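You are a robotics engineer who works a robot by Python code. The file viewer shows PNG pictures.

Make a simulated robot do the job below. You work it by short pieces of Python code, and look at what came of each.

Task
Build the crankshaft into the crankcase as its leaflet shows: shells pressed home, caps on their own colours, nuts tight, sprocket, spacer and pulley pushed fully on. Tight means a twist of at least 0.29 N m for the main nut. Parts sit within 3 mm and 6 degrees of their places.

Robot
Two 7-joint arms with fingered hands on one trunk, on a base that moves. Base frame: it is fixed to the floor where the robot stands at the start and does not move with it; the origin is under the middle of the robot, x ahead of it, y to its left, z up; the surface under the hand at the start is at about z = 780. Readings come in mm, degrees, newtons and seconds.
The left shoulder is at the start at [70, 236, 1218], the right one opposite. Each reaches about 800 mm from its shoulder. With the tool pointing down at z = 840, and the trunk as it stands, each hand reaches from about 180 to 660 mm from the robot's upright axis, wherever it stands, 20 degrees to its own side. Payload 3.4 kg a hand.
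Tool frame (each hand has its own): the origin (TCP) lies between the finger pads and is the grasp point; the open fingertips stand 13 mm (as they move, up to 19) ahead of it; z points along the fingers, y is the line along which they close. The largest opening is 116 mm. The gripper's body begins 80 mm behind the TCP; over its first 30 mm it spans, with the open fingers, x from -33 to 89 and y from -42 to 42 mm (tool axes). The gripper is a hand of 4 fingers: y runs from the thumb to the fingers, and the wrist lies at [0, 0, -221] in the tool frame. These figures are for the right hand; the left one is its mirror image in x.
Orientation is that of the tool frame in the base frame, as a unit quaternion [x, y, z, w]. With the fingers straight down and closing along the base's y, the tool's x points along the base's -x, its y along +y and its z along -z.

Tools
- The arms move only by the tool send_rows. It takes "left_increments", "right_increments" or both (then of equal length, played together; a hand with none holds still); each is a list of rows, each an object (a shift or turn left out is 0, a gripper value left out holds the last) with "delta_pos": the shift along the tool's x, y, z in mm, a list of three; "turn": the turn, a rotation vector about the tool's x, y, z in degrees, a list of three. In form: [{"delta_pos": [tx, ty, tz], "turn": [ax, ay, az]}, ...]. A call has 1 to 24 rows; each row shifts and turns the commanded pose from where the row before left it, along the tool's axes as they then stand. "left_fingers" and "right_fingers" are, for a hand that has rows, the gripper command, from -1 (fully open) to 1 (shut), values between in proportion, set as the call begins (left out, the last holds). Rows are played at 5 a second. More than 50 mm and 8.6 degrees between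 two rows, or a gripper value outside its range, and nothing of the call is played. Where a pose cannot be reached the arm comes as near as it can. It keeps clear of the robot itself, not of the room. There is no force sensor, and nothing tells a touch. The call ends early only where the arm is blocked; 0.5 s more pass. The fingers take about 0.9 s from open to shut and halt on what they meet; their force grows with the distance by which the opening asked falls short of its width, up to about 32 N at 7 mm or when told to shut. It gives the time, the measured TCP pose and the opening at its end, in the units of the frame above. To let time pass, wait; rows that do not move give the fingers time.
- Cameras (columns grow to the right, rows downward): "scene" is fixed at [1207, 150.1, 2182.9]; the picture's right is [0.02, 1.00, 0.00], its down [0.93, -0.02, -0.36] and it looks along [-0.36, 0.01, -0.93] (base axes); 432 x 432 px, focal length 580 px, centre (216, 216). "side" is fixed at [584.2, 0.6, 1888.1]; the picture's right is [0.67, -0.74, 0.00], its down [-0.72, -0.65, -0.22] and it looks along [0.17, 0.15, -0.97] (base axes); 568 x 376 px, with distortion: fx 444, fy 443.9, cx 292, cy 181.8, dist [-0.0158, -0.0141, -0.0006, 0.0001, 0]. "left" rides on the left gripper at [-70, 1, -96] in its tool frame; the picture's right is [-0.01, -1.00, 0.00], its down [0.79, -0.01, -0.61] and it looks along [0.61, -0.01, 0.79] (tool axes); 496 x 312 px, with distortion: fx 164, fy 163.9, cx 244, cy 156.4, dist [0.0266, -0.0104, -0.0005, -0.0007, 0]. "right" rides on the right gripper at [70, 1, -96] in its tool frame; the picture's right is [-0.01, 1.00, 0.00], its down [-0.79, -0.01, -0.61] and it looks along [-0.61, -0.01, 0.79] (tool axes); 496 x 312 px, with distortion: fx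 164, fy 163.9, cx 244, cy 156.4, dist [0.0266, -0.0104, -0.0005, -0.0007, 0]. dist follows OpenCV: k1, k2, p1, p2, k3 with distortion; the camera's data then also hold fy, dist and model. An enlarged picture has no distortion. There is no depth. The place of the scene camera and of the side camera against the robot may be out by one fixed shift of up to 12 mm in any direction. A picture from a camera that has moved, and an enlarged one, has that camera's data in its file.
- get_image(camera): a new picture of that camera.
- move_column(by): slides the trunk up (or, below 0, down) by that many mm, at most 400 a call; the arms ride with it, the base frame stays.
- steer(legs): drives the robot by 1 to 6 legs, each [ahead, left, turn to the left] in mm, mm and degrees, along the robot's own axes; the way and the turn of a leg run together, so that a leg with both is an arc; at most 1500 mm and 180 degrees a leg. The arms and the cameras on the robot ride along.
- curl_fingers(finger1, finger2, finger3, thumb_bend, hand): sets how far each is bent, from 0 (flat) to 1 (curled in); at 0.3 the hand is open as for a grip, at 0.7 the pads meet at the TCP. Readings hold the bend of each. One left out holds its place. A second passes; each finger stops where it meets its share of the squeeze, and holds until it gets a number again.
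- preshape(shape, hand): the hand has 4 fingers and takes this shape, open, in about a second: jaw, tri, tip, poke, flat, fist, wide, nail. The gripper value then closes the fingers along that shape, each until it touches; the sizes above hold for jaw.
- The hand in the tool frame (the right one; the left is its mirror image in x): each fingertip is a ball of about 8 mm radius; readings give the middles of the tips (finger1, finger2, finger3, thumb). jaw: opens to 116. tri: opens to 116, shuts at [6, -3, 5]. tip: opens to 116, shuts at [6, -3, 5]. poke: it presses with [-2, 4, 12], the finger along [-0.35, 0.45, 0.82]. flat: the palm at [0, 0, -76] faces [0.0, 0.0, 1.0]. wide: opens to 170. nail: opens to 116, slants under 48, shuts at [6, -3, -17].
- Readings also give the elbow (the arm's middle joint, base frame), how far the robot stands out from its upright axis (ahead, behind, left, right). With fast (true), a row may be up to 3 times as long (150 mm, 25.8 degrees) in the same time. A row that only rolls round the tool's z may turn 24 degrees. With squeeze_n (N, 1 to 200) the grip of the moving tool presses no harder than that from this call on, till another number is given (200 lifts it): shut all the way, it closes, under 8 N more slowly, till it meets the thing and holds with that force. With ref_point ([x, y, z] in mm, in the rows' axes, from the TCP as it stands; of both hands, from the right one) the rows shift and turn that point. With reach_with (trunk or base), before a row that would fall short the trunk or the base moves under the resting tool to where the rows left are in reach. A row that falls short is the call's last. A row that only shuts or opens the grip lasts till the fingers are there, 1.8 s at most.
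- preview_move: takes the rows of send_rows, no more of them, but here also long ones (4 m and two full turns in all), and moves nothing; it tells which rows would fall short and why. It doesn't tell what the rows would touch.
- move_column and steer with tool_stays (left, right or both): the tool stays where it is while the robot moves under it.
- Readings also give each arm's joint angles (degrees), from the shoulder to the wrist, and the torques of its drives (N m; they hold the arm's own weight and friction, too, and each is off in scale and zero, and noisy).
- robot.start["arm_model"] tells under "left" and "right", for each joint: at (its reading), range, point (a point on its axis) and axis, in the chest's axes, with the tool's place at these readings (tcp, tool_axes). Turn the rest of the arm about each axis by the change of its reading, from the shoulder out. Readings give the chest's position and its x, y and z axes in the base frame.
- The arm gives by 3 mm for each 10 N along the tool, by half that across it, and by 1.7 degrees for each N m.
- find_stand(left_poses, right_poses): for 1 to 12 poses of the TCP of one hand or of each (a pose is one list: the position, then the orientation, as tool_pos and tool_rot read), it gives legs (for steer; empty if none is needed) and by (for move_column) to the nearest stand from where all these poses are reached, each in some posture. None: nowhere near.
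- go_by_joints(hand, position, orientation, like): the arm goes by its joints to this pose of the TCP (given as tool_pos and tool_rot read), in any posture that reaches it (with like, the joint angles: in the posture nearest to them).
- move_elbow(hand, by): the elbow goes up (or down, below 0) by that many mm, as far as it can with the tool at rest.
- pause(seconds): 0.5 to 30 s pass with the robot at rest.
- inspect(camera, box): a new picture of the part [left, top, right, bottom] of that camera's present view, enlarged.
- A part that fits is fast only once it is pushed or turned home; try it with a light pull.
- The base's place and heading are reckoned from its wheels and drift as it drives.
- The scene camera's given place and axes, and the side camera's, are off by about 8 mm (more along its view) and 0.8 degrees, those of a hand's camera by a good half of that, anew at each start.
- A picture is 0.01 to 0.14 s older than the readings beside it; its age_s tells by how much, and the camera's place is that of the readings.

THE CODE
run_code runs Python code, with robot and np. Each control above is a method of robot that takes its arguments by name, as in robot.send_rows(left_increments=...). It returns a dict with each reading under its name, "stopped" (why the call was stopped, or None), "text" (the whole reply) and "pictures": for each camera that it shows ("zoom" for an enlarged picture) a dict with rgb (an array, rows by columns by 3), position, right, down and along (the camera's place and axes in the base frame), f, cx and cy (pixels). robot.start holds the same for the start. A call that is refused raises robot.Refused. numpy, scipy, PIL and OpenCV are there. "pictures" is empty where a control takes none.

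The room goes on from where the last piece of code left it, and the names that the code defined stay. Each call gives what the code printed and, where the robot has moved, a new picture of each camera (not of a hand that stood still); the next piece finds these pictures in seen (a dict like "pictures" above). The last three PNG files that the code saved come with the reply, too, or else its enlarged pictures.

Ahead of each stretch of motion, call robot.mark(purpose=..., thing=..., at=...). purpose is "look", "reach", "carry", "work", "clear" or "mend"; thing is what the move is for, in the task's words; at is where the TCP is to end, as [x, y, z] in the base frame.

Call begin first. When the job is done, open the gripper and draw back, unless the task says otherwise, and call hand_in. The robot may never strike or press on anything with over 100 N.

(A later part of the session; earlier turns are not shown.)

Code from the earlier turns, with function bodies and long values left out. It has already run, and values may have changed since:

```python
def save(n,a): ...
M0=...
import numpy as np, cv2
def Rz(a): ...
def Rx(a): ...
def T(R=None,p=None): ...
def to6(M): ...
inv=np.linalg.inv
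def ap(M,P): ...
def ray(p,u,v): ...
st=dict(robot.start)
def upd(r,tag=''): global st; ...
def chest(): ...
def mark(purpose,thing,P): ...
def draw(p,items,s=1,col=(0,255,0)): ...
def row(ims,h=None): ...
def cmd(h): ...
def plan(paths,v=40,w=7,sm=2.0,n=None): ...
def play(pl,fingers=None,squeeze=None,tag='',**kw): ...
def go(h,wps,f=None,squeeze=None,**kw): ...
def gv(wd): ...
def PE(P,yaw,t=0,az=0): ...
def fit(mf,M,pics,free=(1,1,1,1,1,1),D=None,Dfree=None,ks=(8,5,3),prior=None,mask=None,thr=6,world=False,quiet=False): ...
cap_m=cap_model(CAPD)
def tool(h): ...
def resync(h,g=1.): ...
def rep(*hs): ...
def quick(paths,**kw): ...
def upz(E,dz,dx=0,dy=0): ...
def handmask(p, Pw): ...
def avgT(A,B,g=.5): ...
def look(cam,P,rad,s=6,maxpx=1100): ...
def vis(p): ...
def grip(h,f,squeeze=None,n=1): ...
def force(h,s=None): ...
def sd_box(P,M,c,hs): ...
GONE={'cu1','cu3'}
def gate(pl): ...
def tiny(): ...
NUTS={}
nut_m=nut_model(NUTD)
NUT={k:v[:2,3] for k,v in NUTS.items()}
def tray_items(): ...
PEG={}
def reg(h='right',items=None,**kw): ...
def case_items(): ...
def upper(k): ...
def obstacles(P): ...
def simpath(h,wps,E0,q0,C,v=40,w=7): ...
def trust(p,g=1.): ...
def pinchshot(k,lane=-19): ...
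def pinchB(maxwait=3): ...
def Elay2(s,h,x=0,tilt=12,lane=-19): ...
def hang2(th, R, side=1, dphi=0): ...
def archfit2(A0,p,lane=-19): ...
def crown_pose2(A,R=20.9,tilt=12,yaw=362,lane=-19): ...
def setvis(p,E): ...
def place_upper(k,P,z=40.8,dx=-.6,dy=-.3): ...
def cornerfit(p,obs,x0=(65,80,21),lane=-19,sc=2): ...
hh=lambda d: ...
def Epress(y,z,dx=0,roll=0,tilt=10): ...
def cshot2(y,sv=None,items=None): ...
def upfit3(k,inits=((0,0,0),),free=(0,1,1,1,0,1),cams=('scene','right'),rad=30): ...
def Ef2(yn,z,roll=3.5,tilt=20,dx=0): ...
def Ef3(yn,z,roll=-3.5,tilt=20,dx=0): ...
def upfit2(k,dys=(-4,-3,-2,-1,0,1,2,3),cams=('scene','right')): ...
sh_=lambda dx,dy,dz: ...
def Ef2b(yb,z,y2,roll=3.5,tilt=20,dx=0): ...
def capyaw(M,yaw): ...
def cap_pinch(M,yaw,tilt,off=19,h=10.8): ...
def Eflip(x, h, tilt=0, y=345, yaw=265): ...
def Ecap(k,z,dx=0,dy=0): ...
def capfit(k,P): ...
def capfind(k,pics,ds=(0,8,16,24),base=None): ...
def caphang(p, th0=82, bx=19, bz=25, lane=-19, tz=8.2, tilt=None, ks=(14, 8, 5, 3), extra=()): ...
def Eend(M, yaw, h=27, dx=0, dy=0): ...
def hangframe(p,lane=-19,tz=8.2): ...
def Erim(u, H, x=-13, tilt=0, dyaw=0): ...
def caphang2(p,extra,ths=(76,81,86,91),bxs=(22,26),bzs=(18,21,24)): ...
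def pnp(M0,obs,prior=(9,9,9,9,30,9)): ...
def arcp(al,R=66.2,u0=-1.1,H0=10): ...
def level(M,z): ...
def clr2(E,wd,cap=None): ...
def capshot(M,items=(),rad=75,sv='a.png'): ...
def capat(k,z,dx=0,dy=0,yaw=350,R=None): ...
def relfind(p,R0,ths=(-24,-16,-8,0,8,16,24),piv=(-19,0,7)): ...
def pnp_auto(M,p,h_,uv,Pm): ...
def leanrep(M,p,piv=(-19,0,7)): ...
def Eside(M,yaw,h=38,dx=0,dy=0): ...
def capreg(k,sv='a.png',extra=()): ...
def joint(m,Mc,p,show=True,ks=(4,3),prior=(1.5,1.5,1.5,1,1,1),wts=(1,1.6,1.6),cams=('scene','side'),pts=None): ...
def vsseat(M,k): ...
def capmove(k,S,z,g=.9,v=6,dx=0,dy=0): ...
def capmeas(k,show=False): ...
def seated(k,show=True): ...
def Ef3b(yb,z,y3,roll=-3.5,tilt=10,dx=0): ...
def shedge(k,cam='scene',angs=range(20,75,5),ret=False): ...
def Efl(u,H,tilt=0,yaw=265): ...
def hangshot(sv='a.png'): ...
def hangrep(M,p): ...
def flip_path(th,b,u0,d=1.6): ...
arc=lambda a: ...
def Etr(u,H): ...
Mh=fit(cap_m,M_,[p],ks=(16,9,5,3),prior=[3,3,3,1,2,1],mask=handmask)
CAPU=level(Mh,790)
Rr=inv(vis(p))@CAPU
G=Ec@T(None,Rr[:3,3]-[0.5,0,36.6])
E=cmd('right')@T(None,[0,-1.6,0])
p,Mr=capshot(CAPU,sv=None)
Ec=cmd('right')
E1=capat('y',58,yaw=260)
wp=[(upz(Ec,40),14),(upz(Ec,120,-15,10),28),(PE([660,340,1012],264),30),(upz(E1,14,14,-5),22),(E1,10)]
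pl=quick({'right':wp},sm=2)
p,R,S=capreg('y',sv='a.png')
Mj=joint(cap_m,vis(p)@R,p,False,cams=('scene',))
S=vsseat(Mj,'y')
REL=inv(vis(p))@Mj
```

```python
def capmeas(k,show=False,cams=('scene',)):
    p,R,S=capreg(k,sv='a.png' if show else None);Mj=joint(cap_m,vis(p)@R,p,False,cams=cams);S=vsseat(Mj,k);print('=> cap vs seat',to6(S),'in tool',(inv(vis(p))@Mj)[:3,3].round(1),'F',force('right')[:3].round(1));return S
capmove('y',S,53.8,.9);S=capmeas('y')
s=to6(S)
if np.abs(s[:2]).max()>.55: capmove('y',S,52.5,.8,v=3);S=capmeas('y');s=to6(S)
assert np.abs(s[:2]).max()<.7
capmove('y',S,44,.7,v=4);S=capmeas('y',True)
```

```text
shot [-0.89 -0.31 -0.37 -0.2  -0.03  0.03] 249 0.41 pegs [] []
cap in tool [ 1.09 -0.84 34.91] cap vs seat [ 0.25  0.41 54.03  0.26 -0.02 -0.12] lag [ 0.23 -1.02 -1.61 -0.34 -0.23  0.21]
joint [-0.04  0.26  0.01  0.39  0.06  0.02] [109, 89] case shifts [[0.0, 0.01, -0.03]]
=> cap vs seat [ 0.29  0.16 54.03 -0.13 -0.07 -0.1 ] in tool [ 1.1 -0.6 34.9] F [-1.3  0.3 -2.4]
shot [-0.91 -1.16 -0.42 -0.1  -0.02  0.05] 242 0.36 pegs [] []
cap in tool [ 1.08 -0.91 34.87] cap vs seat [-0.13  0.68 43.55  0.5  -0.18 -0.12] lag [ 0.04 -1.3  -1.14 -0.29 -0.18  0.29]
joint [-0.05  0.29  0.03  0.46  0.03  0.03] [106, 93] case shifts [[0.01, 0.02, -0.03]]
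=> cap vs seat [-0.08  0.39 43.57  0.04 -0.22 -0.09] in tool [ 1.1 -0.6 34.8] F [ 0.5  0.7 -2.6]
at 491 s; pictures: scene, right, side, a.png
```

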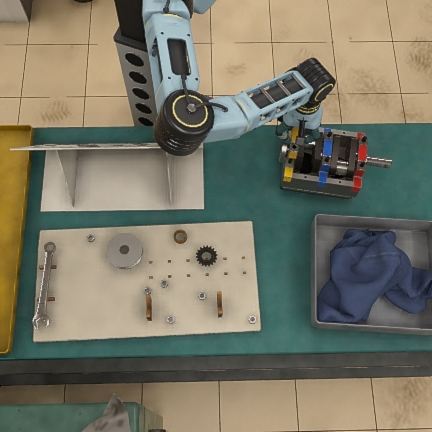

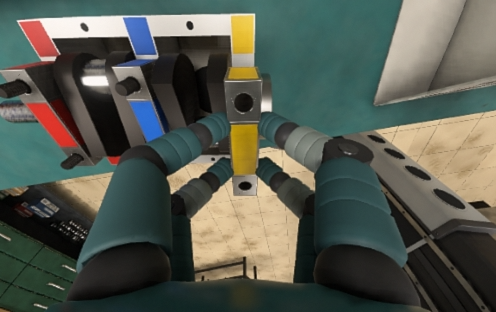

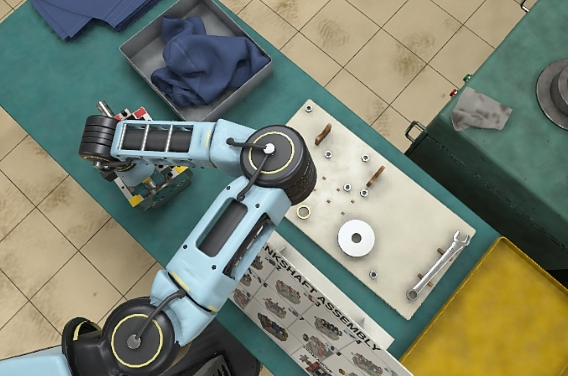

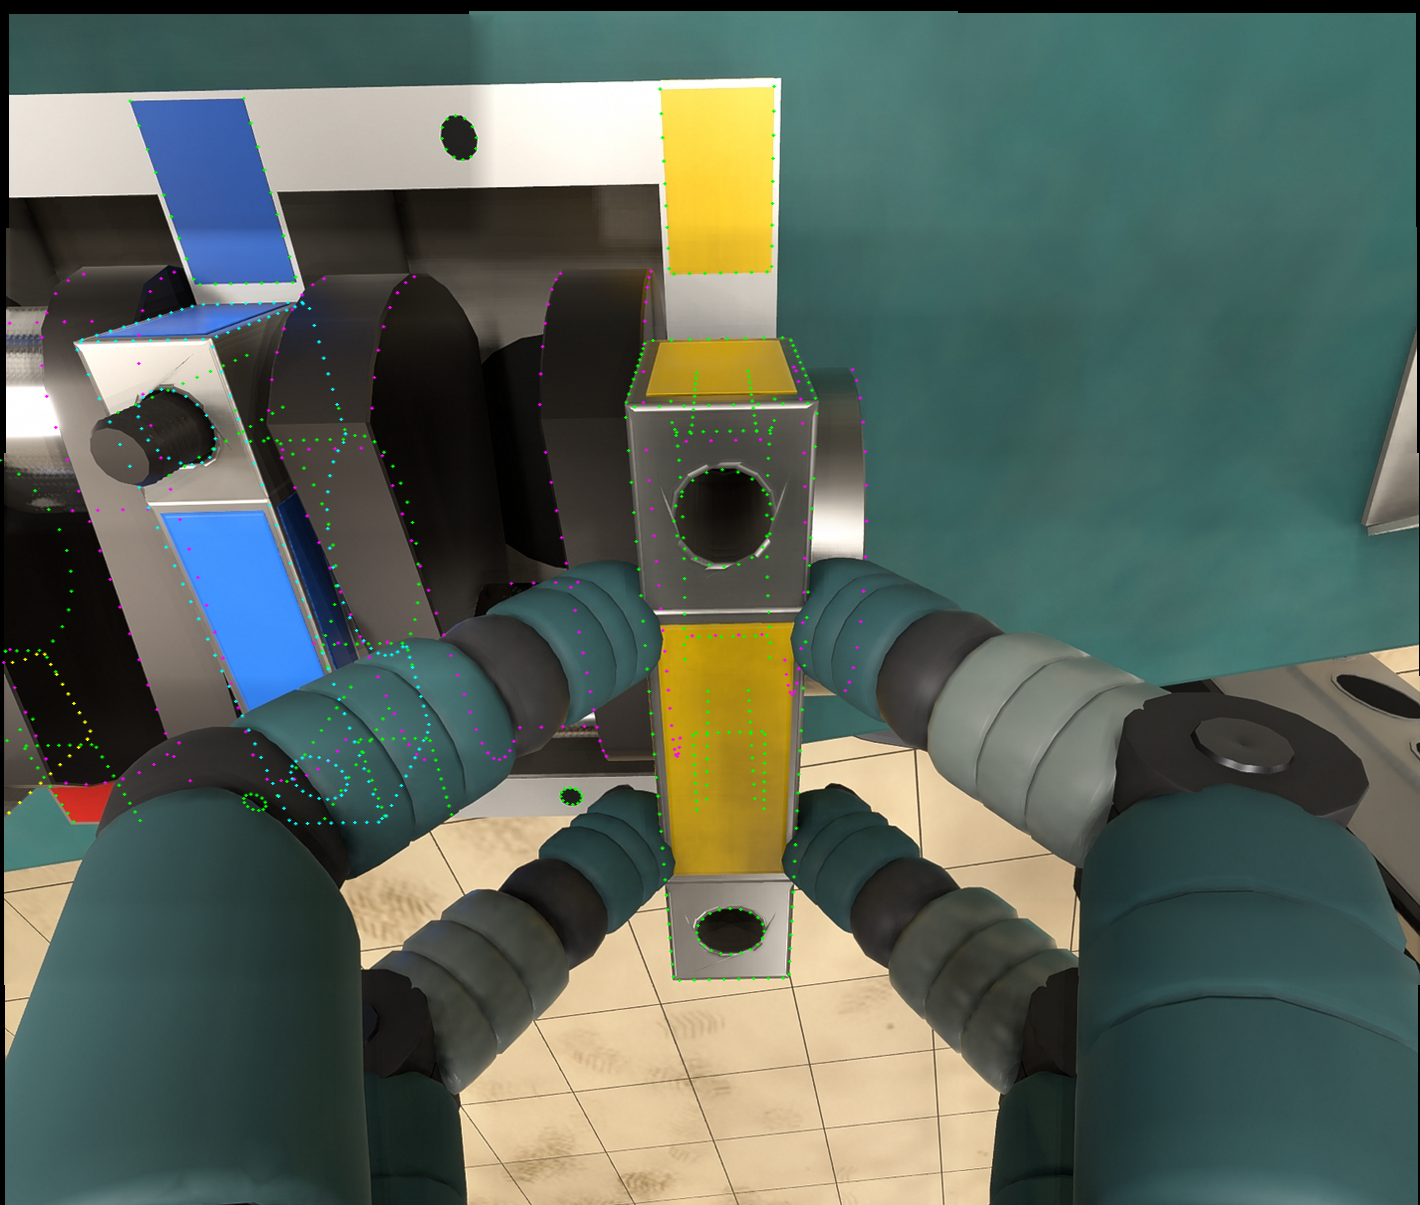

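```python
capmove('y',S,12,.7,v=7);S=capmeas('y');assert S[2,3]<14.5
grip('right',gv(26),n=1);print(st['right_fingertips'])
p,Mj=seated('y',False);save('a.png',draw(p,[(cap_m,Mj)]))
lf=M0['R_all'];print(type(lf));
ims=lf['rgb'] if isinstance(lf,dict) else lf;print(ims.shape);save('b.png',ims)
```

```text
shot [-0.23 -0.12 -0.92 -0.13 -0.08  0.1 ] 242 0.27 pegs [] []
cap in tool [ 0.83 -0.81 34.86] cap vs seat [-0.22  0.44 12.51  0.54  0.14  0.5 ] lag [ 0.07 -1.3  -1.65 -0.08 -0.06  0.01]
joint [ 0.03  0.08 -0.09  0.09 -0.1  -0.04] [105, 92] case shifts [[-0.0, 0.02, -0.03]]
=> cap vs seat [-0.25  0.37 12.41  0.45  0.24  0.46] in tool [ 0.8 -0.7 35. ] F [-0.6 -0.7 -3. ]
[[18.8, 19.7, 4.0], [-18.9, 21.4, 4.6], [-18.8, -20.9, 3.9], [19.5, -20.6, 2.9]]
shot [ 0.11 -0.14 -0.68 -0.03 -0.03  0.07] 193 0.22 pegs [] []
tips [[18.1, -104.8, 43.6], [-19.6, -106.5, 43.4], [-19.6, -64.2, 43.7], [18.7, -64.5, 44.3]] lag [ 0.09 -0.38 -1.86  0.06 -0.02 -0.01]
joint [-0.18  0.41 -0.39  0.71  0.37  0.02] [107, 86, 44] case shifts [[0.03, 0.01, -0.02], [-0.02, -0.01, -0.0]]
cap vs seat [-0.26  0.27  0.04  0.87 -0.01  0.59]
<class 'dict'>
(920, 1664, 3)
at 495 s; pictures: scene, right, side, a.png, b.png
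```

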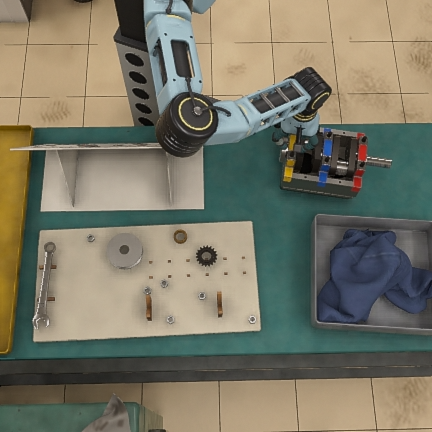

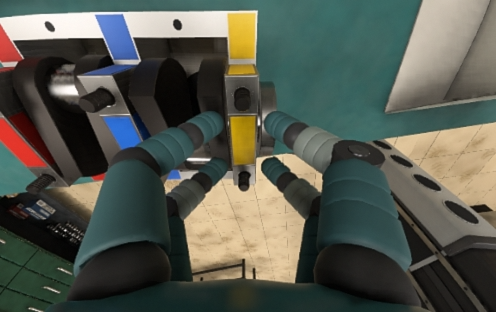

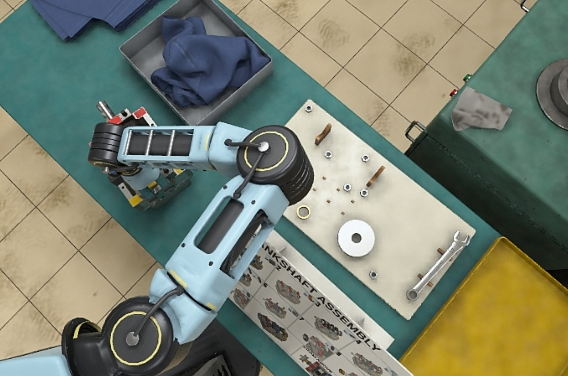

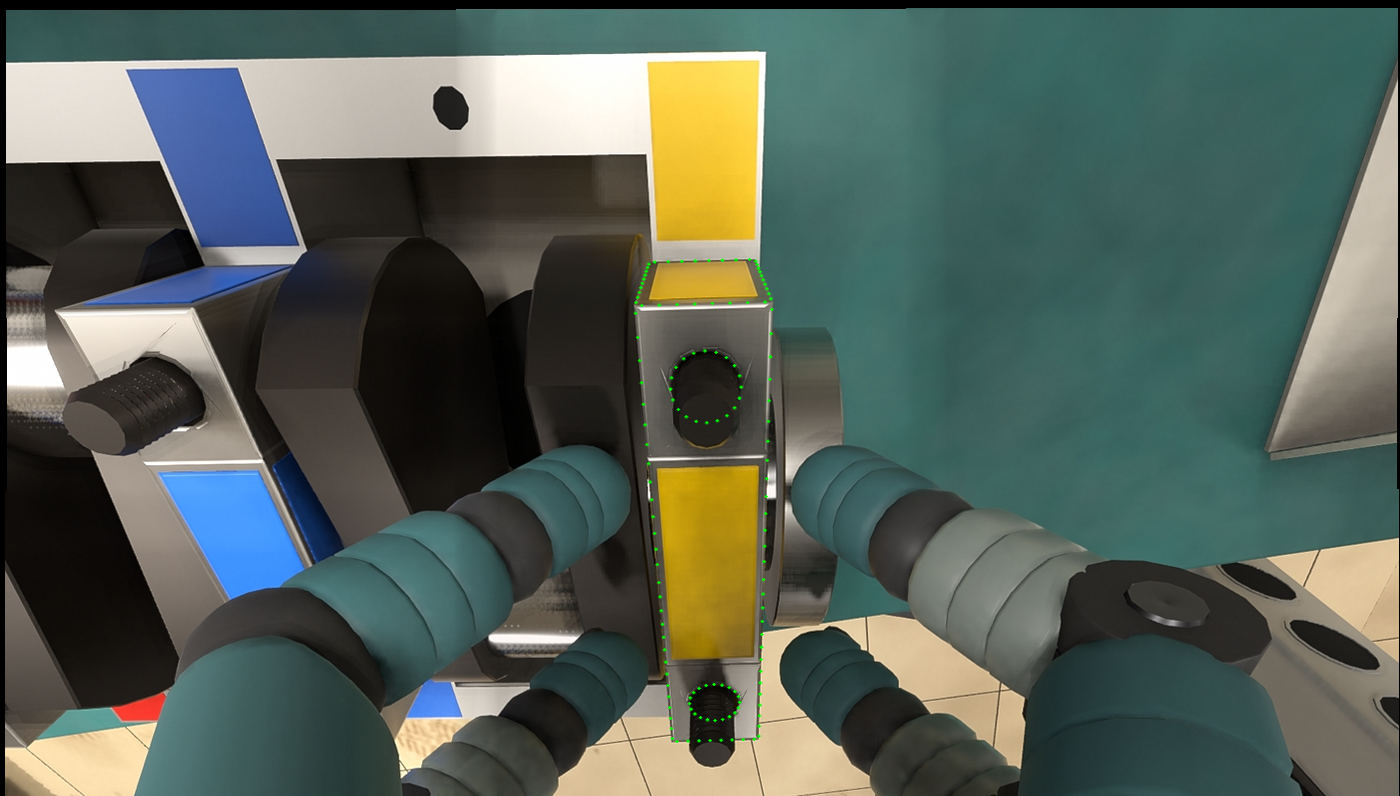

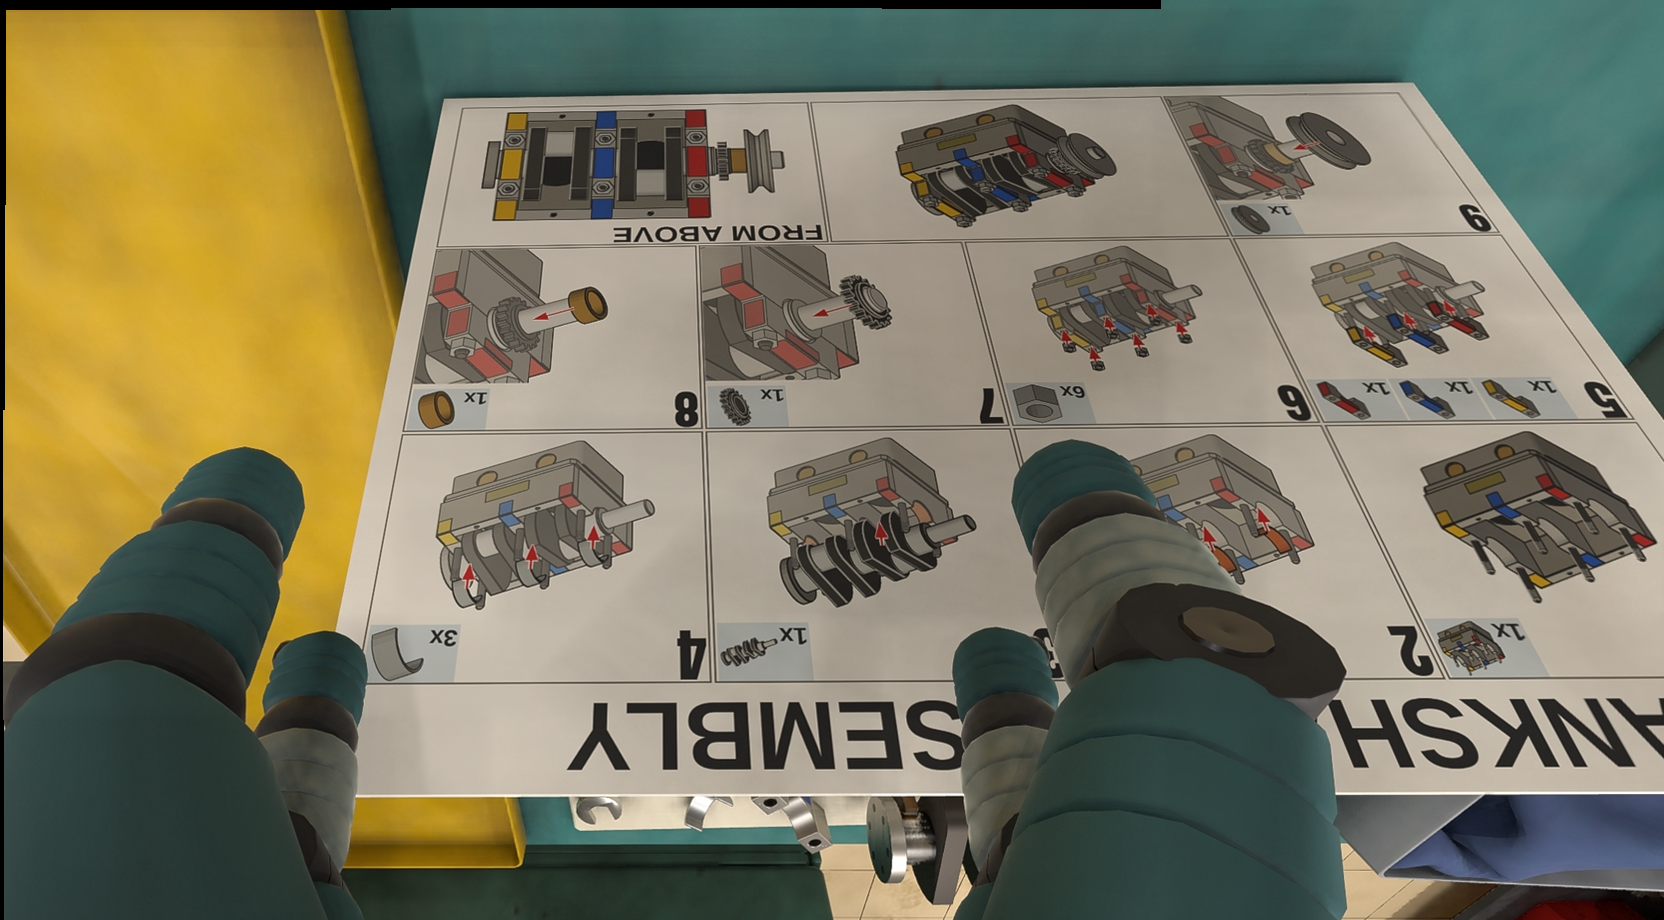

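```python
CAPS_ON=['b','r','y'];trust(p,.7);E0=cmd('right')
for k,v in NUTS.items(): print(k,to6(v).round(1))
print(nut_m[:,:3].min(0),nut_m[:,:3].max(0))
pl=quick({'right':[(upz(E0,25),12),(upz(E0,60,20,-10),25),(PE([740,260,980],262),40),(PE([835,90,900],262),35)]});assert gate(pl)
mark('clear','yellow cap',upz(E0,60)[:3,3]);play({'right':pl['right'][:4]},tag='up')
mark('reach','main nut',[839,61,790]);play({'right':pl['right'][4:]})
r=upd(robot.preshape(shape='nail',hand='right'),'nail');print(st['right_fingertips'],st['right_bend'],st['right_grip_width'],st['right_shape']);print(r['text'][:400])
P92=reg(ks=(18,10,6,4,3));save('a.png',draw(P92,tray_items()))
fx=[look(c,ap(tool('right'),[0,0,-30]),110) for c in('scene','side')];save('b.png',row([q['rgb'] for q in fx],700))
```

```text
n0 [ 718.1 -124.7  790.     0.     0.    48.9]
n1 [855.8  20.4 790.    0.    0.   22.4]
n2 [838.7  60.8 790.    0.    0.   14.1]
n3 [927.5  77.  790.    0.    0.   28.2]
n4 [871.2 152.6 790.    0.    0.   -7. ]
n5 [931.  272.5 790.    0.    0.   63.3]
[-8.31 -8.64  0.  ] [8.31 8.64 9.1 ]
right 18 rows; min leaf 158 max err 0.0 end [  90  110 -121   85  -87   59  -39] [ 625.  -67. 1277.] margin [ 76  37  26  20  62  36 127]
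[[19.6, 65.4, 4.7], [-19.2, 65.4, 5.3], [-19.2, -65.2, 4.7], [17.5, -64.4, 4.5]] [0.31, 0.31, 0.31, 0.31] 114.6 nail
clock: 501.1
left_tool_pos: [32.8, 576.1, 1169.2]
left_tool_rot: [-0.567, 0.824, 0.0, -0.001]
left_grip_width: 115.9
left_shape: jaw
left_bend: [0.3, 0.3, 0.3, 0.3]
left_fingertips: [[-18.8, 66.0, 5.3], [19.2, 65.8, 5.2], [18.7, -65.3, 4.8], [-19.5, -66.0, 4.9]]
left_joint angles: [66.1, 67.4, -43.8, 122.4, 95.4, -114.9, 142.7]
left_joint torques: [7.94, 3.27, 4.16, -0.62, 0.02, 0.04, -0.02]
left_
shot [-0.34  1.42  0.43  0.09  0.06  0.03] 211 0.37 pegs ['h0', 'g0', 'h1', 'g1', 'h2', 'g2', 'h3', 'g4'] [-1.9 -1.  -1.1 -0.5 -0.2 -1.1 -0.3 -0.5 -0.3 -0.6  0.5 -0.9  2.  -1.1  2.1 -0.3]
[837.3   89.4  899.03] yaw 262.0 tilt 0.1 az 129 | read [837.84  90.76 899.46] yaw 262.0 tilt 0.1 az -176 | cmd [835.  90. 900.] yaw 262.0 tilt 0.0 az -104
at 501 s; pictures: scene, right, side, a.png, b.png
```

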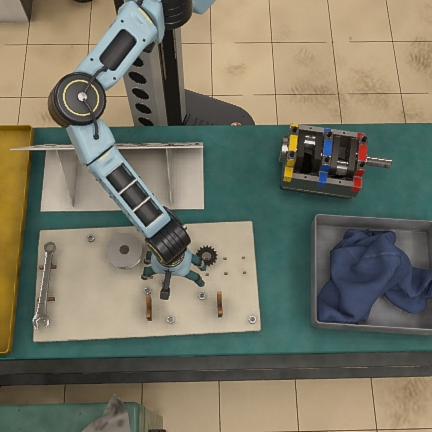

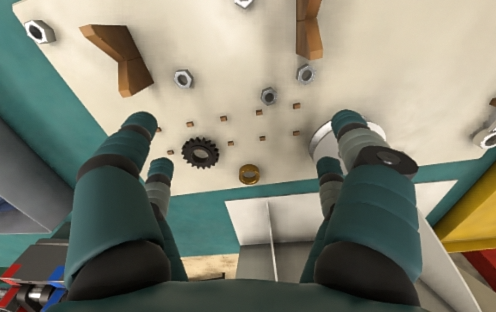

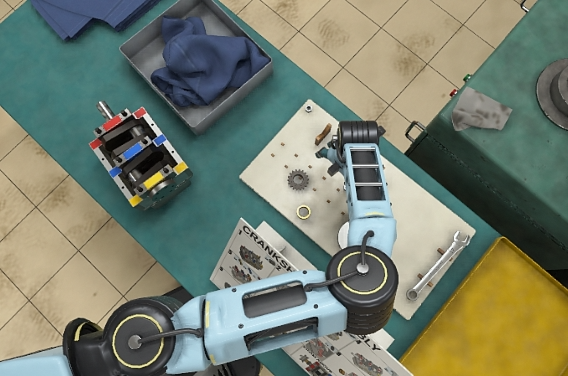

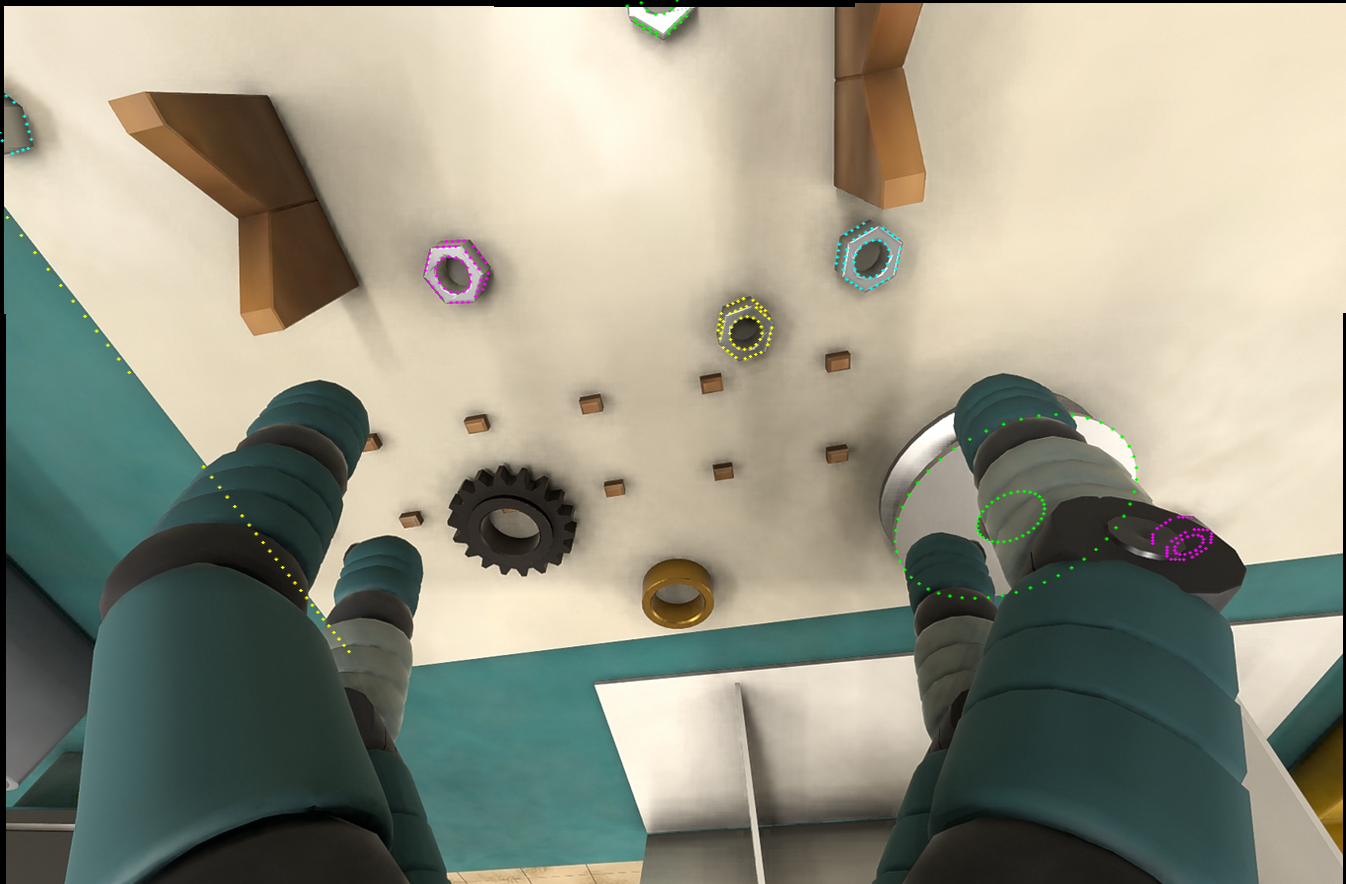

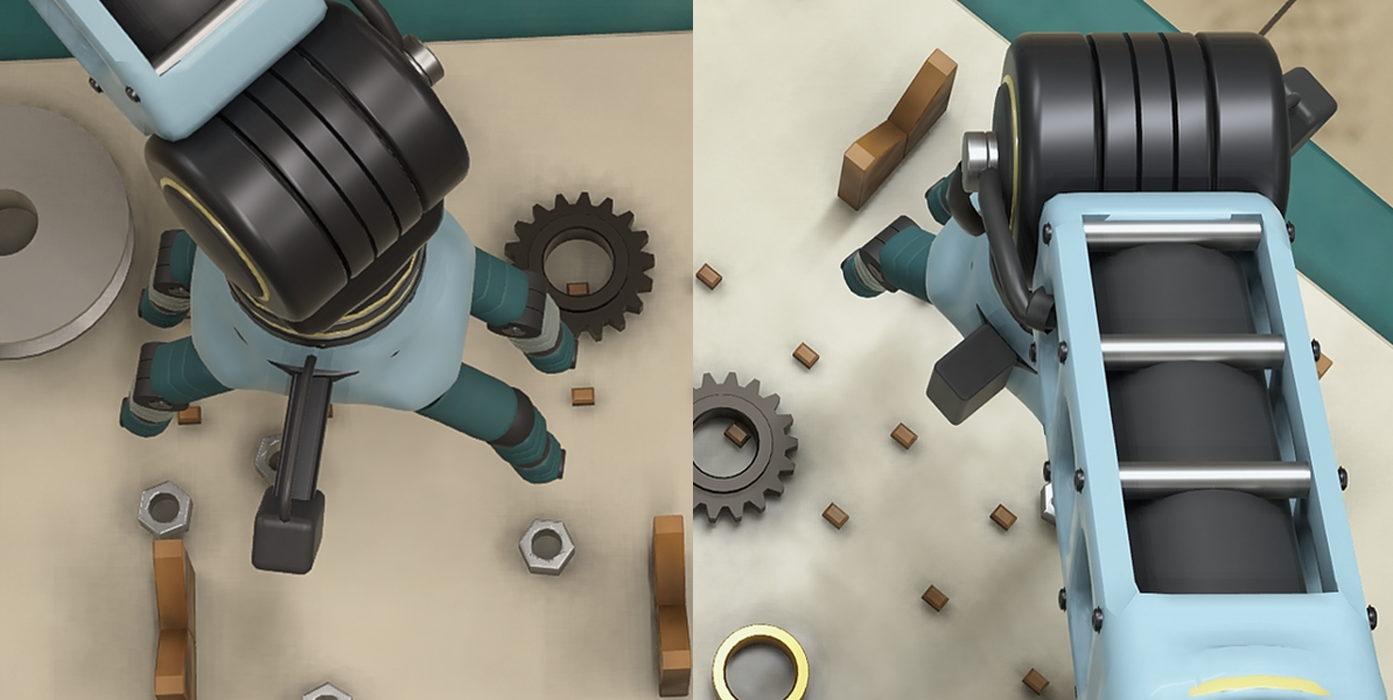

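```python
q_=nut_m[(nut_m[:,2]>8)&(np.hypot(nut_m[:,0],nut_m[:,1])>7)];print(np.c_[np.degrees(np.arctan2(q_[:,1],q_[:,0])),np.hypot(q_[:,0],q_[:,1])].round(1)[:12].tolist())
trust(P92,.7)
go('right',[PE([835,75,870],262)],f=gv(27),squeeze=5,v=12,sm=1);print(st['right_fingertips'],st['right_bend'],st['right_grip_width'],st['right_shape'])
P93=reg();save('a.png',draw(P93,tray_items()))
fx=[look(c,ap(tool('right'),[0,0,-30]),90) for c in('scene','side')];save('b.png',row([q['rgb'] for q in fx],700))
```

```text
[[-19.1, 8.8], [-6.6, 8.4], [6.6, 8.4], [19.1, 8.8], [40.9, 8.8], [53.4, 8.4], [66.6, 8.4], [79.1, 8.8], [100.9, 8.8], [113.4, 8.4], [126.6, 8.4], [139.1, 8.8]]
[[18.7, 20.9, -17.3], [-18.8, 20.6, -16.6], [-19.7, -21.8, -17.6], [18.1, -21.4, -17.2]] [0.66, 0.65, 0.65, 0.48] 26.4 nail
shot [-0.48  0.76  0.77 -0.05  0.02  0.02] 177 0.33 pegs ['h0', 'h1', 'g1', 'g2', 'h3', 'h4', 'h5'] [-1.6 -0.8  0.3 -0.5 -0.1 -0.1  0.1 -0.2  1.8 -0.1 -0.1 -0.3  0.3 -0.2]
[833.72  73.99 868.51] yaw 262.0 tilt 0.2 az -114 | read [834.3   74.67 869.28] yaw 262.1 tilt 0.1 az -127 | cmd [835.  75. 870.] yaw 262.0 tilt 0.0 az -98
at 503 s; pictures: scene, right, side, a.png, b.png
```

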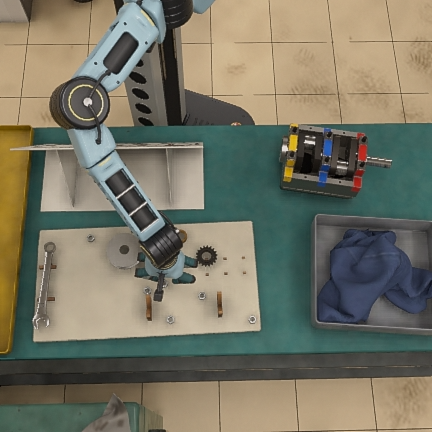

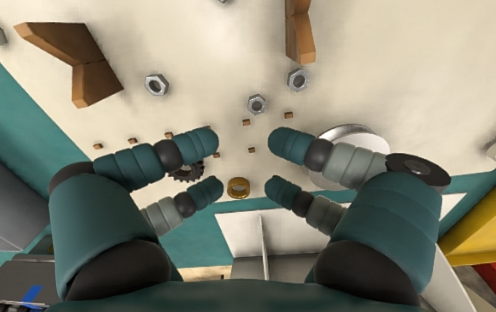

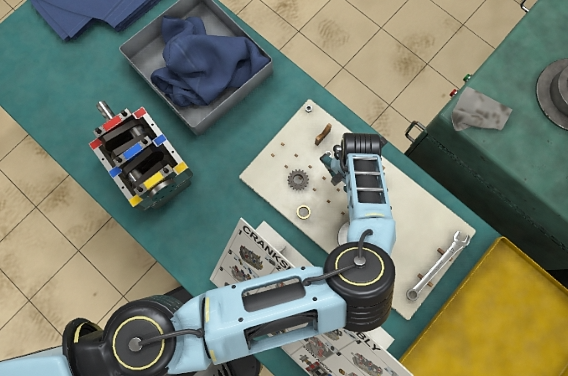

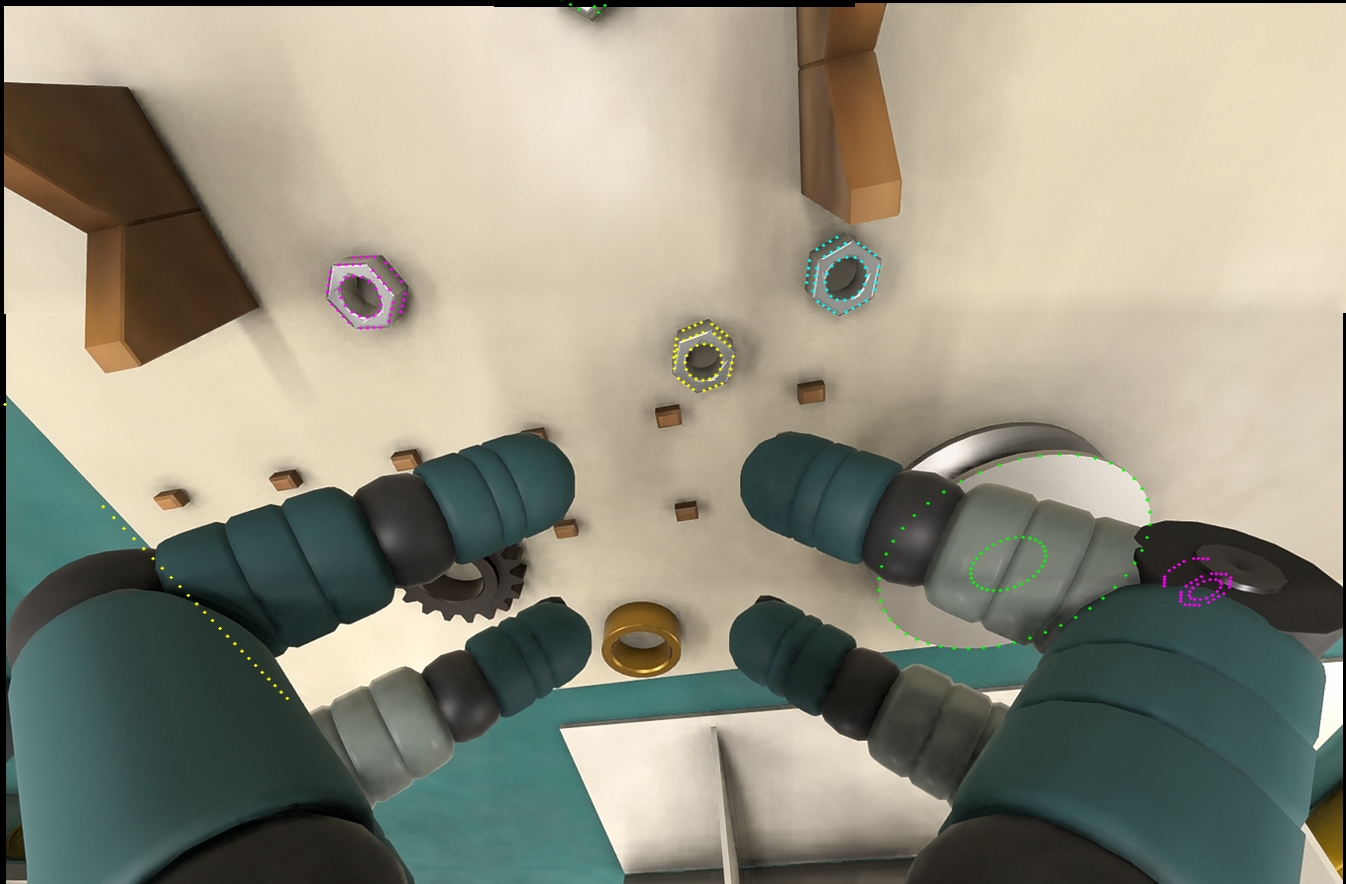

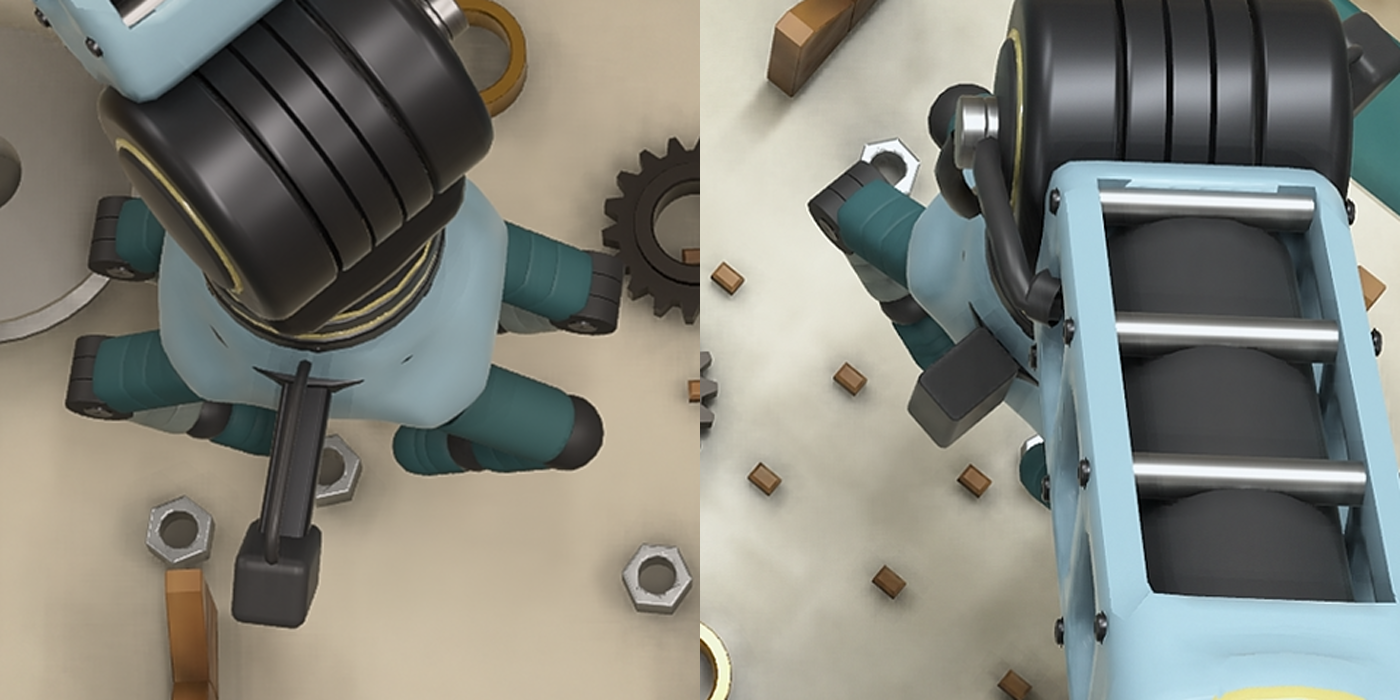

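```python
def intool(p,u,v,x):
    o,d=ray(p,u,v);Ei=inv(vis(p));o=ap(Ei,o);d=Ei[:3,:3]@d;return (o+d*(x-o[0])/d[0]).round(1)
print(P93['rgb'].shape)
for n,(u,v,x) in dict(f1tip=(790,482,19),f1dj=(912,527,19),f1kn=(1240,572,29),thtip=(527,482,18),thdj=(402,528,18),f2tip=(768,640,-19),f2dj=(860,690,-19),f2nail=(768,597,-23),f3tip=(553,640,-19),f3dj=(462,692,-19),f3nail=(552,598,-23)).items(): print(n,intool(P93,u,v,x))
pz=look('right',ap(tool('right'),[-19,0,-17]),38,6,1000);save('a.png',pz['rgb'])
fx=[look(c,ap(tool('right'),[0,0,-20]),55) for c in('scene','side')];save('b.png',row([q['rgb'] for q in fx],800))
```

```text
(884, 1346, 3)
f1tip [ 19.   20.8 -16.5]
f1dj [ 19.   35.9 -28.6]
f1kn [ 29.   58.6 -49.8]
thtip [ 18.  -21.9 -14.3]
thdj [ 18.  -37.9 -26.7]
f2tip [-19.   21.4 -15.7]
f2dj [-19.   36.5 -27.9]
f2nail [-23.   24.3   0.8]
f3tip [-19.  -22.2 -15.5]
f3dj [-19.  -37.1 -28.2]
f3nail [-23.  -25.5   0.8]
at 503 s; pictures: a.png, b.png
```

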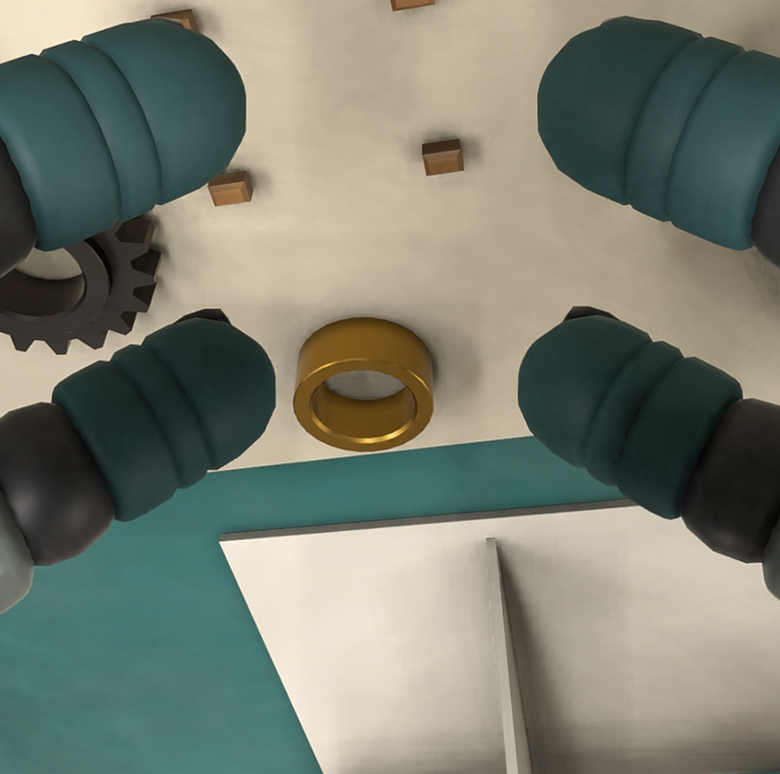

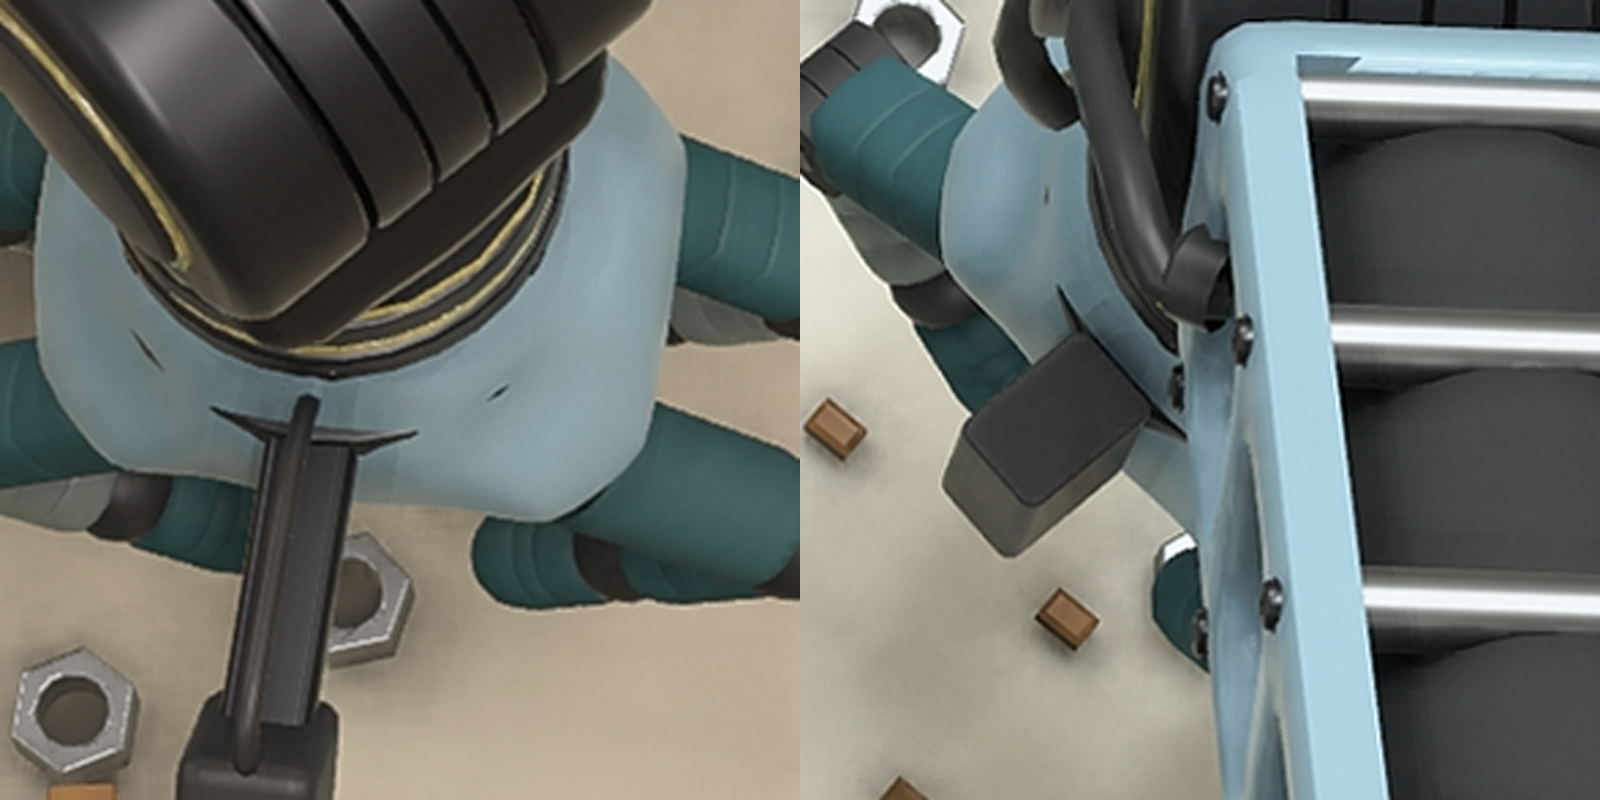

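```python
def nail_pts(yt,x):
    out=[]
    for s in(-1,1):
        K=np.array([[x,s*yt,-17,8.2],[x,s*(yt+15),-28.6,8.8],[x,s*(58+(yt-21)*.45),-50,11],[x,s*27,-85,11]])
        out+=[np.linspace(K[i],K[i+1],7) for i in range(3)]+[np.array([[x+dx,s*(yt+1),-9,1.3] for dx in(-3.5,0,3.5)])]
    return np.vstack(out)
def Enut(P,yaw,lane=-19,h=9.5): return PE([P[0],P[1],P[2]+h],yaw)@T(None,[-lane,0,17])
def nutclear(k,yaw,lane=-19,wd=27):
    E=Enut(NUTS[k][:3,3],yaw,lane);F=np.vstack([nail_pts(y,lane) for y in(wd/2+8,14)]+[nail_pts(y,-lane) for y in(wd/2+8,14,7)]);P=ap(E,F[:,:3]);d=obstacles(P);d.pop('tray');d.pop(k,None)
    for n,v in PEG.items(): d[n]=sd_box(P,T(Rz(1.8),[v[0],v[1],790]),[0,0,3],[2.5,3.6,3])
    d={n:round(float((v-F[:,3]).min()),1) for n,v in d.items()};n=min(d,key=d.get);return n,d[n]
print(NUT,GONE)
C=chest();sh=ap(C,[66.6,-236,0]);print(sh)
for k,v in NUTS.items():
    a=to6(v)[5]%60
    for lane in(-19,19):
        o=[]
        for yaw in a+60*np.arange(2,8):
            E=Enut(v[:3,3],yaw,lane);o.append('%d:%s %.0f (%d)'%(yaw,*nutclear(k,yaw,lane),np.linalg.norm(ap(E,[0,0,-221.5])-sh)))
        print(k,lane,' | '.join(o))
tiny()
```

```text
{'n0': array([ 718.09, -124.7 ]), 'n1': array([855.8 ,  20.38]), 'n2': array([838.67,  60.82]), 'n3': array([927.5 ,  76.99]), 'n4': array([871.24, 152.58]), 'n5': array([930.96, 272.47])} {'cu2', 'bcap', 'g3', 'cu1', 'g1', 'crank', 'g2', 'ycap', 'rcap', 'cu3'}
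[ 403.35   93.48 1292.94]
n0 -19 168:spanner 29 (486) | 228:pul 4 (494) | 288:pul -9 (489) | 348:pul 2 (474) | 408:pul -2 (464) | 468:pul 16 (471)
n0 19 168:pul 2 (474) | 228:pul -2 (464) | 288:pul 16 (471) | 348:spanner 29 (486) | 408:pul 4 (494) | 468:pul -9 (489)
n1 -19 142:rest25 -1 (534) | 202:rest25 -11 (550) | 262:rest25 -13 (557) | 322:rest25 -15 (549) | 382:rest25 -11 (533) | 442:h0 -5 (525)
n1 19 142:rest25 -15 (549) | 202:rest25 -11 (533) | 262:h0 -5 (525) | 322:rest25 -1 (534) | 382:rest25 -11 (550) | 442:rest25 -13 (557)
n2 -19 134:rest25 -16 (513) | 194:rest25 -9 (528) | 254:rest25 -9 (539) | 314:rest25 -16 (534) | 374:h1 6 (518) | 434:h0 3 (508)
n2 19 134:rest25 -16 (534) | 194:h1 6 (518) | 254:h0 3 (508) | 314:rest25 -16 (513) | 374:rest25 -9 (528) | 434:rest25 -9 (539)
n3 -19 148:rest25 -11 (590) | 208:rest25 -15 (607) | 268:rest25 -16 (615) | 328:rest25 25 (607) | 388:rest25 8 (590) | 448:rest25 -16 (582)
n3 19 148:rest25 25 (607) | 208:rest25 8 (590) | 268:rest25 -16 (582) | 328:rest25 -11 (590) | 388:rest25 -15 (607) | 448:rest25 -16 (615)
n4 -19 172:h2 9 (549) | 232:rest196 -16 (564) | 292:rest196 -14 (568) | 352:rest196 -10 (557) | 412:rest196 -16 (541) | 472:rest196 1 (537)
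n4 19 172:rest196 -10 (557) | 232:rest196 -16 (541) | 292:rest196 1 (537) | 352:h2 9 (549) | 412:rest196 -16 (564) | 472:rest196 -14 (568)
n5 -19 123:rest196 -11 (611) | 183:rest196 19 (623) | 243:rest196 -4 (639) | 303:rest196 26 (644) | 363:h5 56 (632) | 423:rest196 8 (615)
n5 19 123:rest196 26 (644) | 183:h5 56 (632) | 243:rest196 8 (615) | 303:rest196 -11 (611) | 363:rest196 19 (623) | 423:rest196 -4 (639)
at 503 s; pictures: z.png
```

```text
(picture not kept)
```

```python
trust(P93,.7)
G=Enut(NUTS['n2'][:3,3],374.1);E0=cmd('right')
mid=avgT(E0,upz(G,70),.5)
pl=quick({'right':[(mid,20,8),(upz(G,58),20,8),(upz(G,16),12)]},sm=1.5);assert gate(pl);mark('reach','main nut',G[:3,3]);play(pl);rep('right')
def nutfit(k,P,sv='a.png',rad=32):
    q=look('right',ap(NUTS[k],[0,0,4]),rad);q['shot']=P['shot']
    M=fit(nut_m,NUTS[k],[q],(1,1,0,0,0,1),ks=(12,8,5,3),prior=[2,2,1,1,1,8],quiet=True,mask=handmask);print('nut change',to6(inv(NUTS[k])@M).round(1),'in tool',to6(inv(vis(P))@M@T(Rx(180))).round(1))
    if sv: save(sv,row([draw(q,[(nut_m,M)]),draw(P,tray_items())],600))
    return M
P94=reg();M=nutfit('n2',P94)
```

```text
right 20 rows; min leaf 176 max err 0.0 end [  82   88 -146   68  -53   33 -165] [ 666.   13. 1265.] margin [71 39  1 63 79 62  7]
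right [834.18  80.73 799.35] yaw 14.2 tilt 0.2 az -33 w 26.5 q [  76   90 -138   70  -57   34 -164] elbow [ 663.    5. 1263.] leaf 174 lag [ 1.41  0.49 -0.85 -0.14 -0.16 -0.06] t 507.7 cz 1290.2
shot [-1.37  0.55  0.22 -0.01 -0.01  0.11] 141 0.47 pegs ['g0', 'h1', 'h2', 'g2'] [-0.7  1.9  0.2 -0.4  0.2 -3.2  0.4 -0.1]
[835.04  79.54 799.13] yaw 14.1 tilt 0.2 az -33 | read [834.18  80.73 799.35] yaw 14.2 tilt 0.2 az -33 | cmd [834.04  79.25 798.5 ] yaw 14.1 tilt 0.0 az -99
nut change [-0.1 -0.2  0.   0.   0.  -2.2] in tool [-19.2  -1.2   9.2   0.3   0.   92.1]
at 508 s; pictures: scene, right, side, a.png
```

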